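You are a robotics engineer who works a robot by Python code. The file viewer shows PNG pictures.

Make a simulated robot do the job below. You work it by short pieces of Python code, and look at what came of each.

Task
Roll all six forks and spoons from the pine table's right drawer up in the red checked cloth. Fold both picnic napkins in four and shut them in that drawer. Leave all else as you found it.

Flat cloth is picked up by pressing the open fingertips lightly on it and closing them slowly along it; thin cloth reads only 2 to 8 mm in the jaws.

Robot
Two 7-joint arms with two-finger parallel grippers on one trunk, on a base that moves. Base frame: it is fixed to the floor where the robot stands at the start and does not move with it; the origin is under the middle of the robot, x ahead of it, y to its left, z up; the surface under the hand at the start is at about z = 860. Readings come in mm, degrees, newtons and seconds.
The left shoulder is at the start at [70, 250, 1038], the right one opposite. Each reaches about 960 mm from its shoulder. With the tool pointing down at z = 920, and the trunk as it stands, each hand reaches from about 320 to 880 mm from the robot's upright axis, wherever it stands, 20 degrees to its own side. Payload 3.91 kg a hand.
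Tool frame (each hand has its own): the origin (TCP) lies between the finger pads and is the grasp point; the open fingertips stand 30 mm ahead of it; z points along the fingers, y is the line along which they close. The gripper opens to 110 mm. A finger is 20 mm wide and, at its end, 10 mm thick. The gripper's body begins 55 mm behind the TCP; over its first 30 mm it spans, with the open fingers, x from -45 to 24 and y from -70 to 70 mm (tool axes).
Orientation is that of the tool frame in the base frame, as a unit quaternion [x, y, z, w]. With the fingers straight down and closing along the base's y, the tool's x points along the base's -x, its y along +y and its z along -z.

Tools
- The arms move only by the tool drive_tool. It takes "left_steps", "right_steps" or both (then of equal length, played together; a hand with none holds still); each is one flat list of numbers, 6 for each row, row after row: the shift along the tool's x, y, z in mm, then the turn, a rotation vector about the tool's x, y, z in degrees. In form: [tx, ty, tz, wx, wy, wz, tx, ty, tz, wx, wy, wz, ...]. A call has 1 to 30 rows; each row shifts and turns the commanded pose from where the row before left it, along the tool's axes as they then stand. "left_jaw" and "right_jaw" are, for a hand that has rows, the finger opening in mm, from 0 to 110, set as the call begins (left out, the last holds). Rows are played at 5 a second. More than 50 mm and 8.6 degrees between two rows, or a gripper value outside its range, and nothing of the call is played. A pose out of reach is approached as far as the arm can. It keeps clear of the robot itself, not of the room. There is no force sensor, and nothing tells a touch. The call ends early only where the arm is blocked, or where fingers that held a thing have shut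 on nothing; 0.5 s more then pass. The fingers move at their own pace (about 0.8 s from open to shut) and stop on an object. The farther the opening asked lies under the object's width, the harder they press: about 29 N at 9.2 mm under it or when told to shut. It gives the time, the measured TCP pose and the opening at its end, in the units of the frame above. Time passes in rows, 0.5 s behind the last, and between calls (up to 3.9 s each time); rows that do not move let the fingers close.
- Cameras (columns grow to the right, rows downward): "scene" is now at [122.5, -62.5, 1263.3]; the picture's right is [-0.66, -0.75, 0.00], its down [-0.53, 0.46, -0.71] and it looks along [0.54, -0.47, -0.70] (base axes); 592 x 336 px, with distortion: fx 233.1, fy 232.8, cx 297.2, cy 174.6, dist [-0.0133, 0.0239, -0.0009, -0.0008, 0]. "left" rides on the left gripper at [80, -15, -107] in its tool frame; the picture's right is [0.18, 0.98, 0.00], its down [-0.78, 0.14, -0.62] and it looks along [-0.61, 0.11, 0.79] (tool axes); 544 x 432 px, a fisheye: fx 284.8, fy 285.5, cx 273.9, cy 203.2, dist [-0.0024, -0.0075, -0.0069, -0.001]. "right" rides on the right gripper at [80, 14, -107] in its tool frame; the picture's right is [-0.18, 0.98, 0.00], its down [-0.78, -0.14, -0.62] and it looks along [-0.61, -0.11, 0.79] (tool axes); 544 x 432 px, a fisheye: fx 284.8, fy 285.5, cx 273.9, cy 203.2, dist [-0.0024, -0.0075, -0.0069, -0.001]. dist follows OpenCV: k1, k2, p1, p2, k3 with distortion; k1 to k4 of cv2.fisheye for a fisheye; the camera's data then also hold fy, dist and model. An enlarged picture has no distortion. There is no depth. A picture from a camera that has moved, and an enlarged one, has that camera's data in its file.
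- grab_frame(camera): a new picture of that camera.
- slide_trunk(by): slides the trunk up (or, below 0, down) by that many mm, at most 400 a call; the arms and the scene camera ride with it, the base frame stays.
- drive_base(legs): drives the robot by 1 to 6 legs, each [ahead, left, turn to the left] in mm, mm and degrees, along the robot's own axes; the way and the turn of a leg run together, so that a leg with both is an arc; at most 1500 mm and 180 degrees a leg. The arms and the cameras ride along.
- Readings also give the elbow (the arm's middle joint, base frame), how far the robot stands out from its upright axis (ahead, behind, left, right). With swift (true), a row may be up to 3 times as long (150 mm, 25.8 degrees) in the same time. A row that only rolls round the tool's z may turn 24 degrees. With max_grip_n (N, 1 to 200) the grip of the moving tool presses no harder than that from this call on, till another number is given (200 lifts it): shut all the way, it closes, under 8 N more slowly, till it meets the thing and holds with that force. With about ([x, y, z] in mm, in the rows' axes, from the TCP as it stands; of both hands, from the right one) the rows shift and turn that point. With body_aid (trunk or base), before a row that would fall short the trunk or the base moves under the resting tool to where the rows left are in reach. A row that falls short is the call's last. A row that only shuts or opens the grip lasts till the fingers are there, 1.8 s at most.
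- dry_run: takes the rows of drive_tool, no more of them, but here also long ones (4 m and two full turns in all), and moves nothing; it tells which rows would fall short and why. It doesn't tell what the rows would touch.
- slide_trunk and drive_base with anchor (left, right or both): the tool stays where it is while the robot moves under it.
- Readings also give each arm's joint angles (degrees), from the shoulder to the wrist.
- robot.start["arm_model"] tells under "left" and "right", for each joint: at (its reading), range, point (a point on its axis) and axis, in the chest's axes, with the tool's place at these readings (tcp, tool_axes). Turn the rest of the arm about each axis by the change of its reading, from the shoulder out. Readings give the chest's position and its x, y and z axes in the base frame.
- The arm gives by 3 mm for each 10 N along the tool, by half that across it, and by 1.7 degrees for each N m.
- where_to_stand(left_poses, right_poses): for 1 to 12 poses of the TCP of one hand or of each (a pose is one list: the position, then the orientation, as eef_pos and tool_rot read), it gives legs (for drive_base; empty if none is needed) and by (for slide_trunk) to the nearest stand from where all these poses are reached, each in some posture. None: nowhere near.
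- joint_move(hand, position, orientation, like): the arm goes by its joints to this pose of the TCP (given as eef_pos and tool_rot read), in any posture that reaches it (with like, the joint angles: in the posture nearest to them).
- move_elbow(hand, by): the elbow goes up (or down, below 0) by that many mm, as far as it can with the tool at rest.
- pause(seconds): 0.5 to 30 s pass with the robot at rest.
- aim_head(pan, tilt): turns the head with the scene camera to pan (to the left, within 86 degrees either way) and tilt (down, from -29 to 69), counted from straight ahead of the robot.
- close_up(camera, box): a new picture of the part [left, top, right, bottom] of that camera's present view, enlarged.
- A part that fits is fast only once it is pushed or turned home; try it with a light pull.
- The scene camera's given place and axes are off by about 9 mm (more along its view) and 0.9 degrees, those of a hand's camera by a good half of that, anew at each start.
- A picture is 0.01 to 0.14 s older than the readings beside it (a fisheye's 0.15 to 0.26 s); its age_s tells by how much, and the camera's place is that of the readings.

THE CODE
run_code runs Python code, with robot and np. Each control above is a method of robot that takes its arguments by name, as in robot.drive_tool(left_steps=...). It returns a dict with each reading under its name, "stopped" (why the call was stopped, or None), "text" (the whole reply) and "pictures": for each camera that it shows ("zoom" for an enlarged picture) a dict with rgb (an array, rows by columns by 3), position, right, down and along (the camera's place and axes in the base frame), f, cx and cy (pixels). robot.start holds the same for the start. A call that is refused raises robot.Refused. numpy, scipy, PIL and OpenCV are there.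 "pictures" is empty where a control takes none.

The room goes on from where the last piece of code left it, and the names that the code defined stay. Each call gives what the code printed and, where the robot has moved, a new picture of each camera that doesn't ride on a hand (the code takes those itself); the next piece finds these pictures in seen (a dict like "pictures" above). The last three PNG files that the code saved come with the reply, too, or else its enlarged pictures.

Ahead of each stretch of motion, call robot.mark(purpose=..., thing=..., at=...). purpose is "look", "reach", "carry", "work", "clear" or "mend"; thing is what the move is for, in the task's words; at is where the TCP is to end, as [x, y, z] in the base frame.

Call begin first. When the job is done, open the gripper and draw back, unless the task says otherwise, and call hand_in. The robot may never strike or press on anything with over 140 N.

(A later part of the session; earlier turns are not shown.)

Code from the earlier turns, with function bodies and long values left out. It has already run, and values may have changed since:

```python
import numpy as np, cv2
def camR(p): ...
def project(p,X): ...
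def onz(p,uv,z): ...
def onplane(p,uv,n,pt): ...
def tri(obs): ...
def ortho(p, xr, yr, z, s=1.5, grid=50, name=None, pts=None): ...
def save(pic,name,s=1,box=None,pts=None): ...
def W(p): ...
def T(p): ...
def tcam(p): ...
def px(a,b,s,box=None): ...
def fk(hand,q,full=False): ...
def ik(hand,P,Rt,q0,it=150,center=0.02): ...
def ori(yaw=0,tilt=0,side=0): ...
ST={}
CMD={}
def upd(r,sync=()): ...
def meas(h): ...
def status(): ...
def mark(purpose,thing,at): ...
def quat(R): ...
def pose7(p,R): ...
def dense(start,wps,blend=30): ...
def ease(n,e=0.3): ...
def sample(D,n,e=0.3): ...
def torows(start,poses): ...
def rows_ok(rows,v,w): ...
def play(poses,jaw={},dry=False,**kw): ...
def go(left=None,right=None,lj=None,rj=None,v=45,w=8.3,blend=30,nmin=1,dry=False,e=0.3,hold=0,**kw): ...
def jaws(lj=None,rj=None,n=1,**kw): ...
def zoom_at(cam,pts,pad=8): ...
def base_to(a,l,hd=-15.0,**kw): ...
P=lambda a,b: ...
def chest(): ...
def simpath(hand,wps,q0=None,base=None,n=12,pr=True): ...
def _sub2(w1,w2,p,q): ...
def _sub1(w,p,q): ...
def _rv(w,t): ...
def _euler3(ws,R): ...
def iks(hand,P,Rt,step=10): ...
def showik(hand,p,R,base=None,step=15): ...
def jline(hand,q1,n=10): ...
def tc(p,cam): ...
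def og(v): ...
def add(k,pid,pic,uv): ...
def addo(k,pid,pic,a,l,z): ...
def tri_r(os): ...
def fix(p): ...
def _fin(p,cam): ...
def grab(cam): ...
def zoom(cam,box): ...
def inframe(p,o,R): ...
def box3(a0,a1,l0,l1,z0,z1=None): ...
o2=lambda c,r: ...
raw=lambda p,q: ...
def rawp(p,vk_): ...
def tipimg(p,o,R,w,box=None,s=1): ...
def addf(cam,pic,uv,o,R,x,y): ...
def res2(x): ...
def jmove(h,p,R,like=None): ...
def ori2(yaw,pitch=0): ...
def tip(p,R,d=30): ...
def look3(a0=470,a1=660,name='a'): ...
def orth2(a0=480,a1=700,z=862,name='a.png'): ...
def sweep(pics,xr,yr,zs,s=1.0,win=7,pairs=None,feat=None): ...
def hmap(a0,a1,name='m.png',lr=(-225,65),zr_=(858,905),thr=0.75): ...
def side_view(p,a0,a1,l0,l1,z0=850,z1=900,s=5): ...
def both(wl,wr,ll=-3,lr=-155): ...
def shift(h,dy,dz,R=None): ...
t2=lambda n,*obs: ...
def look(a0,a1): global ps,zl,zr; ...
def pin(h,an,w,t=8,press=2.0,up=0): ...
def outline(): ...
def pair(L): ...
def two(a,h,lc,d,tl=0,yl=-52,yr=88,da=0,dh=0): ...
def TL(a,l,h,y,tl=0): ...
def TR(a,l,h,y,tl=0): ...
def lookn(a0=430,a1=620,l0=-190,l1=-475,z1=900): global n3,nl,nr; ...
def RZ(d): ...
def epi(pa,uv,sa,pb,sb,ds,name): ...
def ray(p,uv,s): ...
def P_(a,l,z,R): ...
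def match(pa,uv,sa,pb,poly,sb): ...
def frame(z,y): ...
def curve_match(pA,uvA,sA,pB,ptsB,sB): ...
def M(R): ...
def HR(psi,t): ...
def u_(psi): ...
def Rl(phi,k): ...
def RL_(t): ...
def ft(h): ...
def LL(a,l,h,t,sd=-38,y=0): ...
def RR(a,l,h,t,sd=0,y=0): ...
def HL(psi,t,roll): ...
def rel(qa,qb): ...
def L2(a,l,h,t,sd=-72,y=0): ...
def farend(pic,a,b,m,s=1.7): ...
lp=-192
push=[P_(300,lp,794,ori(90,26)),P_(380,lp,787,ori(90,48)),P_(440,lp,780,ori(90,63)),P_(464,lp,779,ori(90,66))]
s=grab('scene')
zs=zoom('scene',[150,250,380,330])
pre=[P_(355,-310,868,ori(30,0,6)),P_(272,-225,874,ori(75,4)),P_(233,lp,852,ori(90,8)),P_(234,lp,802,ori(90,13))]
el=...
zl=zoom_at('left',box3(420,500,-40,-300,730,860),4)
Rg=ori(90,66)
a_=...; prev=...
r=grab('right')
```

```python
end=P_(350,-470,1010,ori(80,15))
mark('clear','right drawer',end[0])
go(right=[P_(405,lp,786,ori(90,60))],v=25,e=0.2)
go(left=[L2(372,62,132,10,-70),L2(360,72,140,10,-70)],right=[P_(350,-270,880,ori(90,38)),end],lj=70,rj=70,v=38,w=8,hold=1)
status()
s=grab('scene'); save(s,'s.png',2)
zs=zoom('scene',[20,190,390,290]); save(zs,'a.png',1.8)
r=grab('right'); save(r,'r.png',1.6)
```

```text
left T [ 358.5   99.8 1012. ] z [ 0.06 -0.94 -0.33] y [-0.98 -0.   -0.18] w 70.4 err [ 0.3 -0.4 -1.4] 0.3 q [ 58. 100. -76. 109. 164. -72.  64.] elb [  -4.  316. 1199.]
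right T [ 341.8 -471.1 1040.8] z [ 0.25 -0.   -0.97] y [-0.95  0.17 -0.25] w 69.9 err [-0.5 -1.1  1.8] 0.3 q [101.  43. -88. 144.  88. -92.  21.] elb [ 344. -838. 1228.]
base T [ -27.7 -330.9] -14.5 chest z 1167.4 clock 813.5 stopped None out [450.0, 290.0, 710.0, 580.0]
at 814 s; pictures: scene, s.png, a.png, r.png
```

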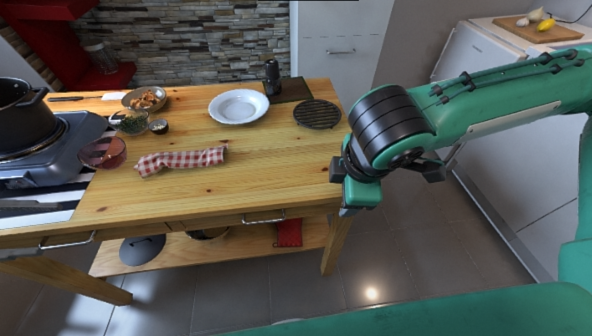

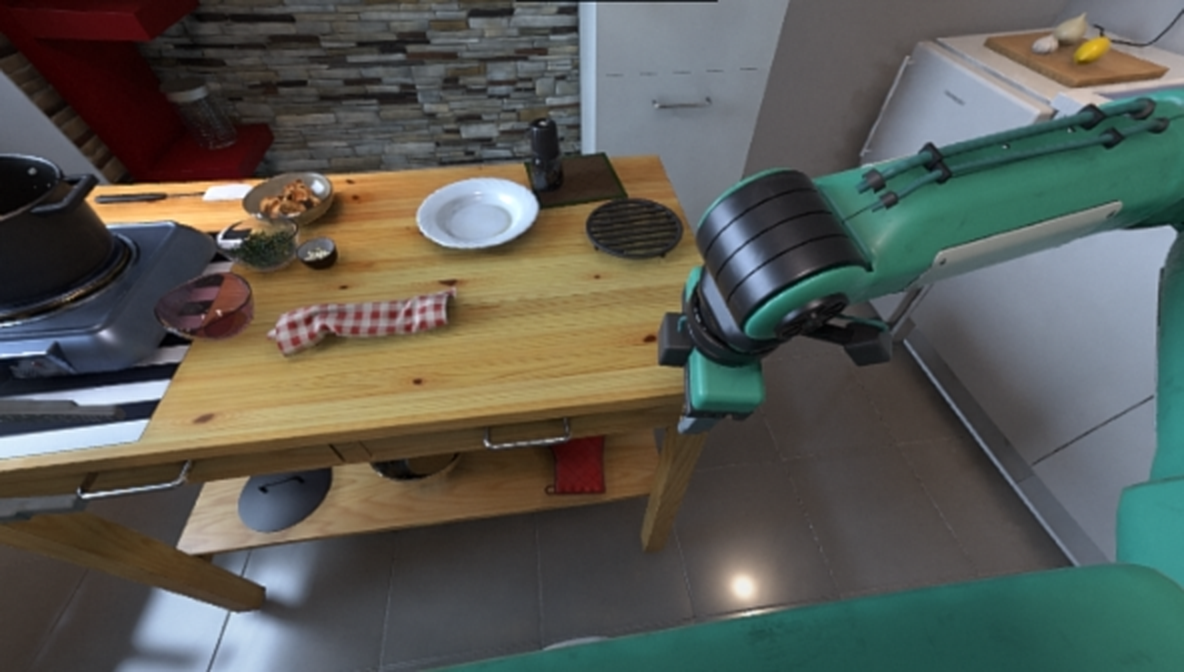

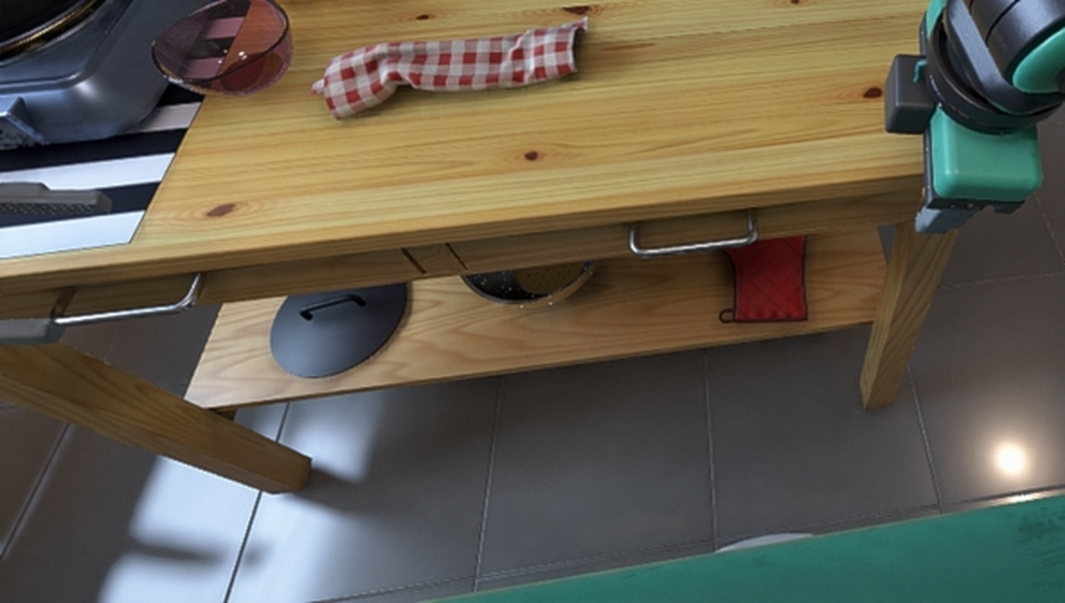

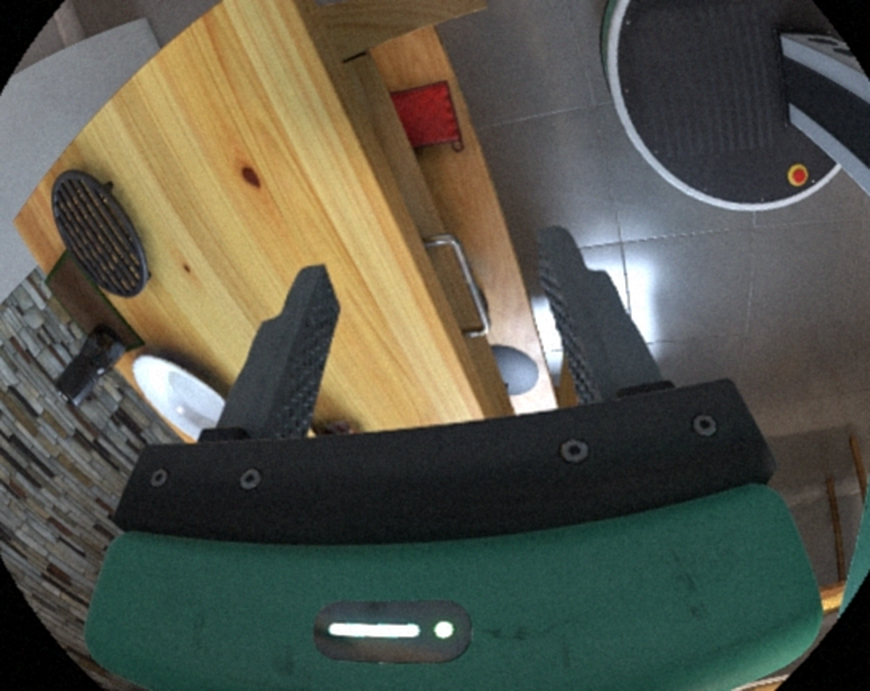

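Request:
hand_in()

```text
Handed in.
```

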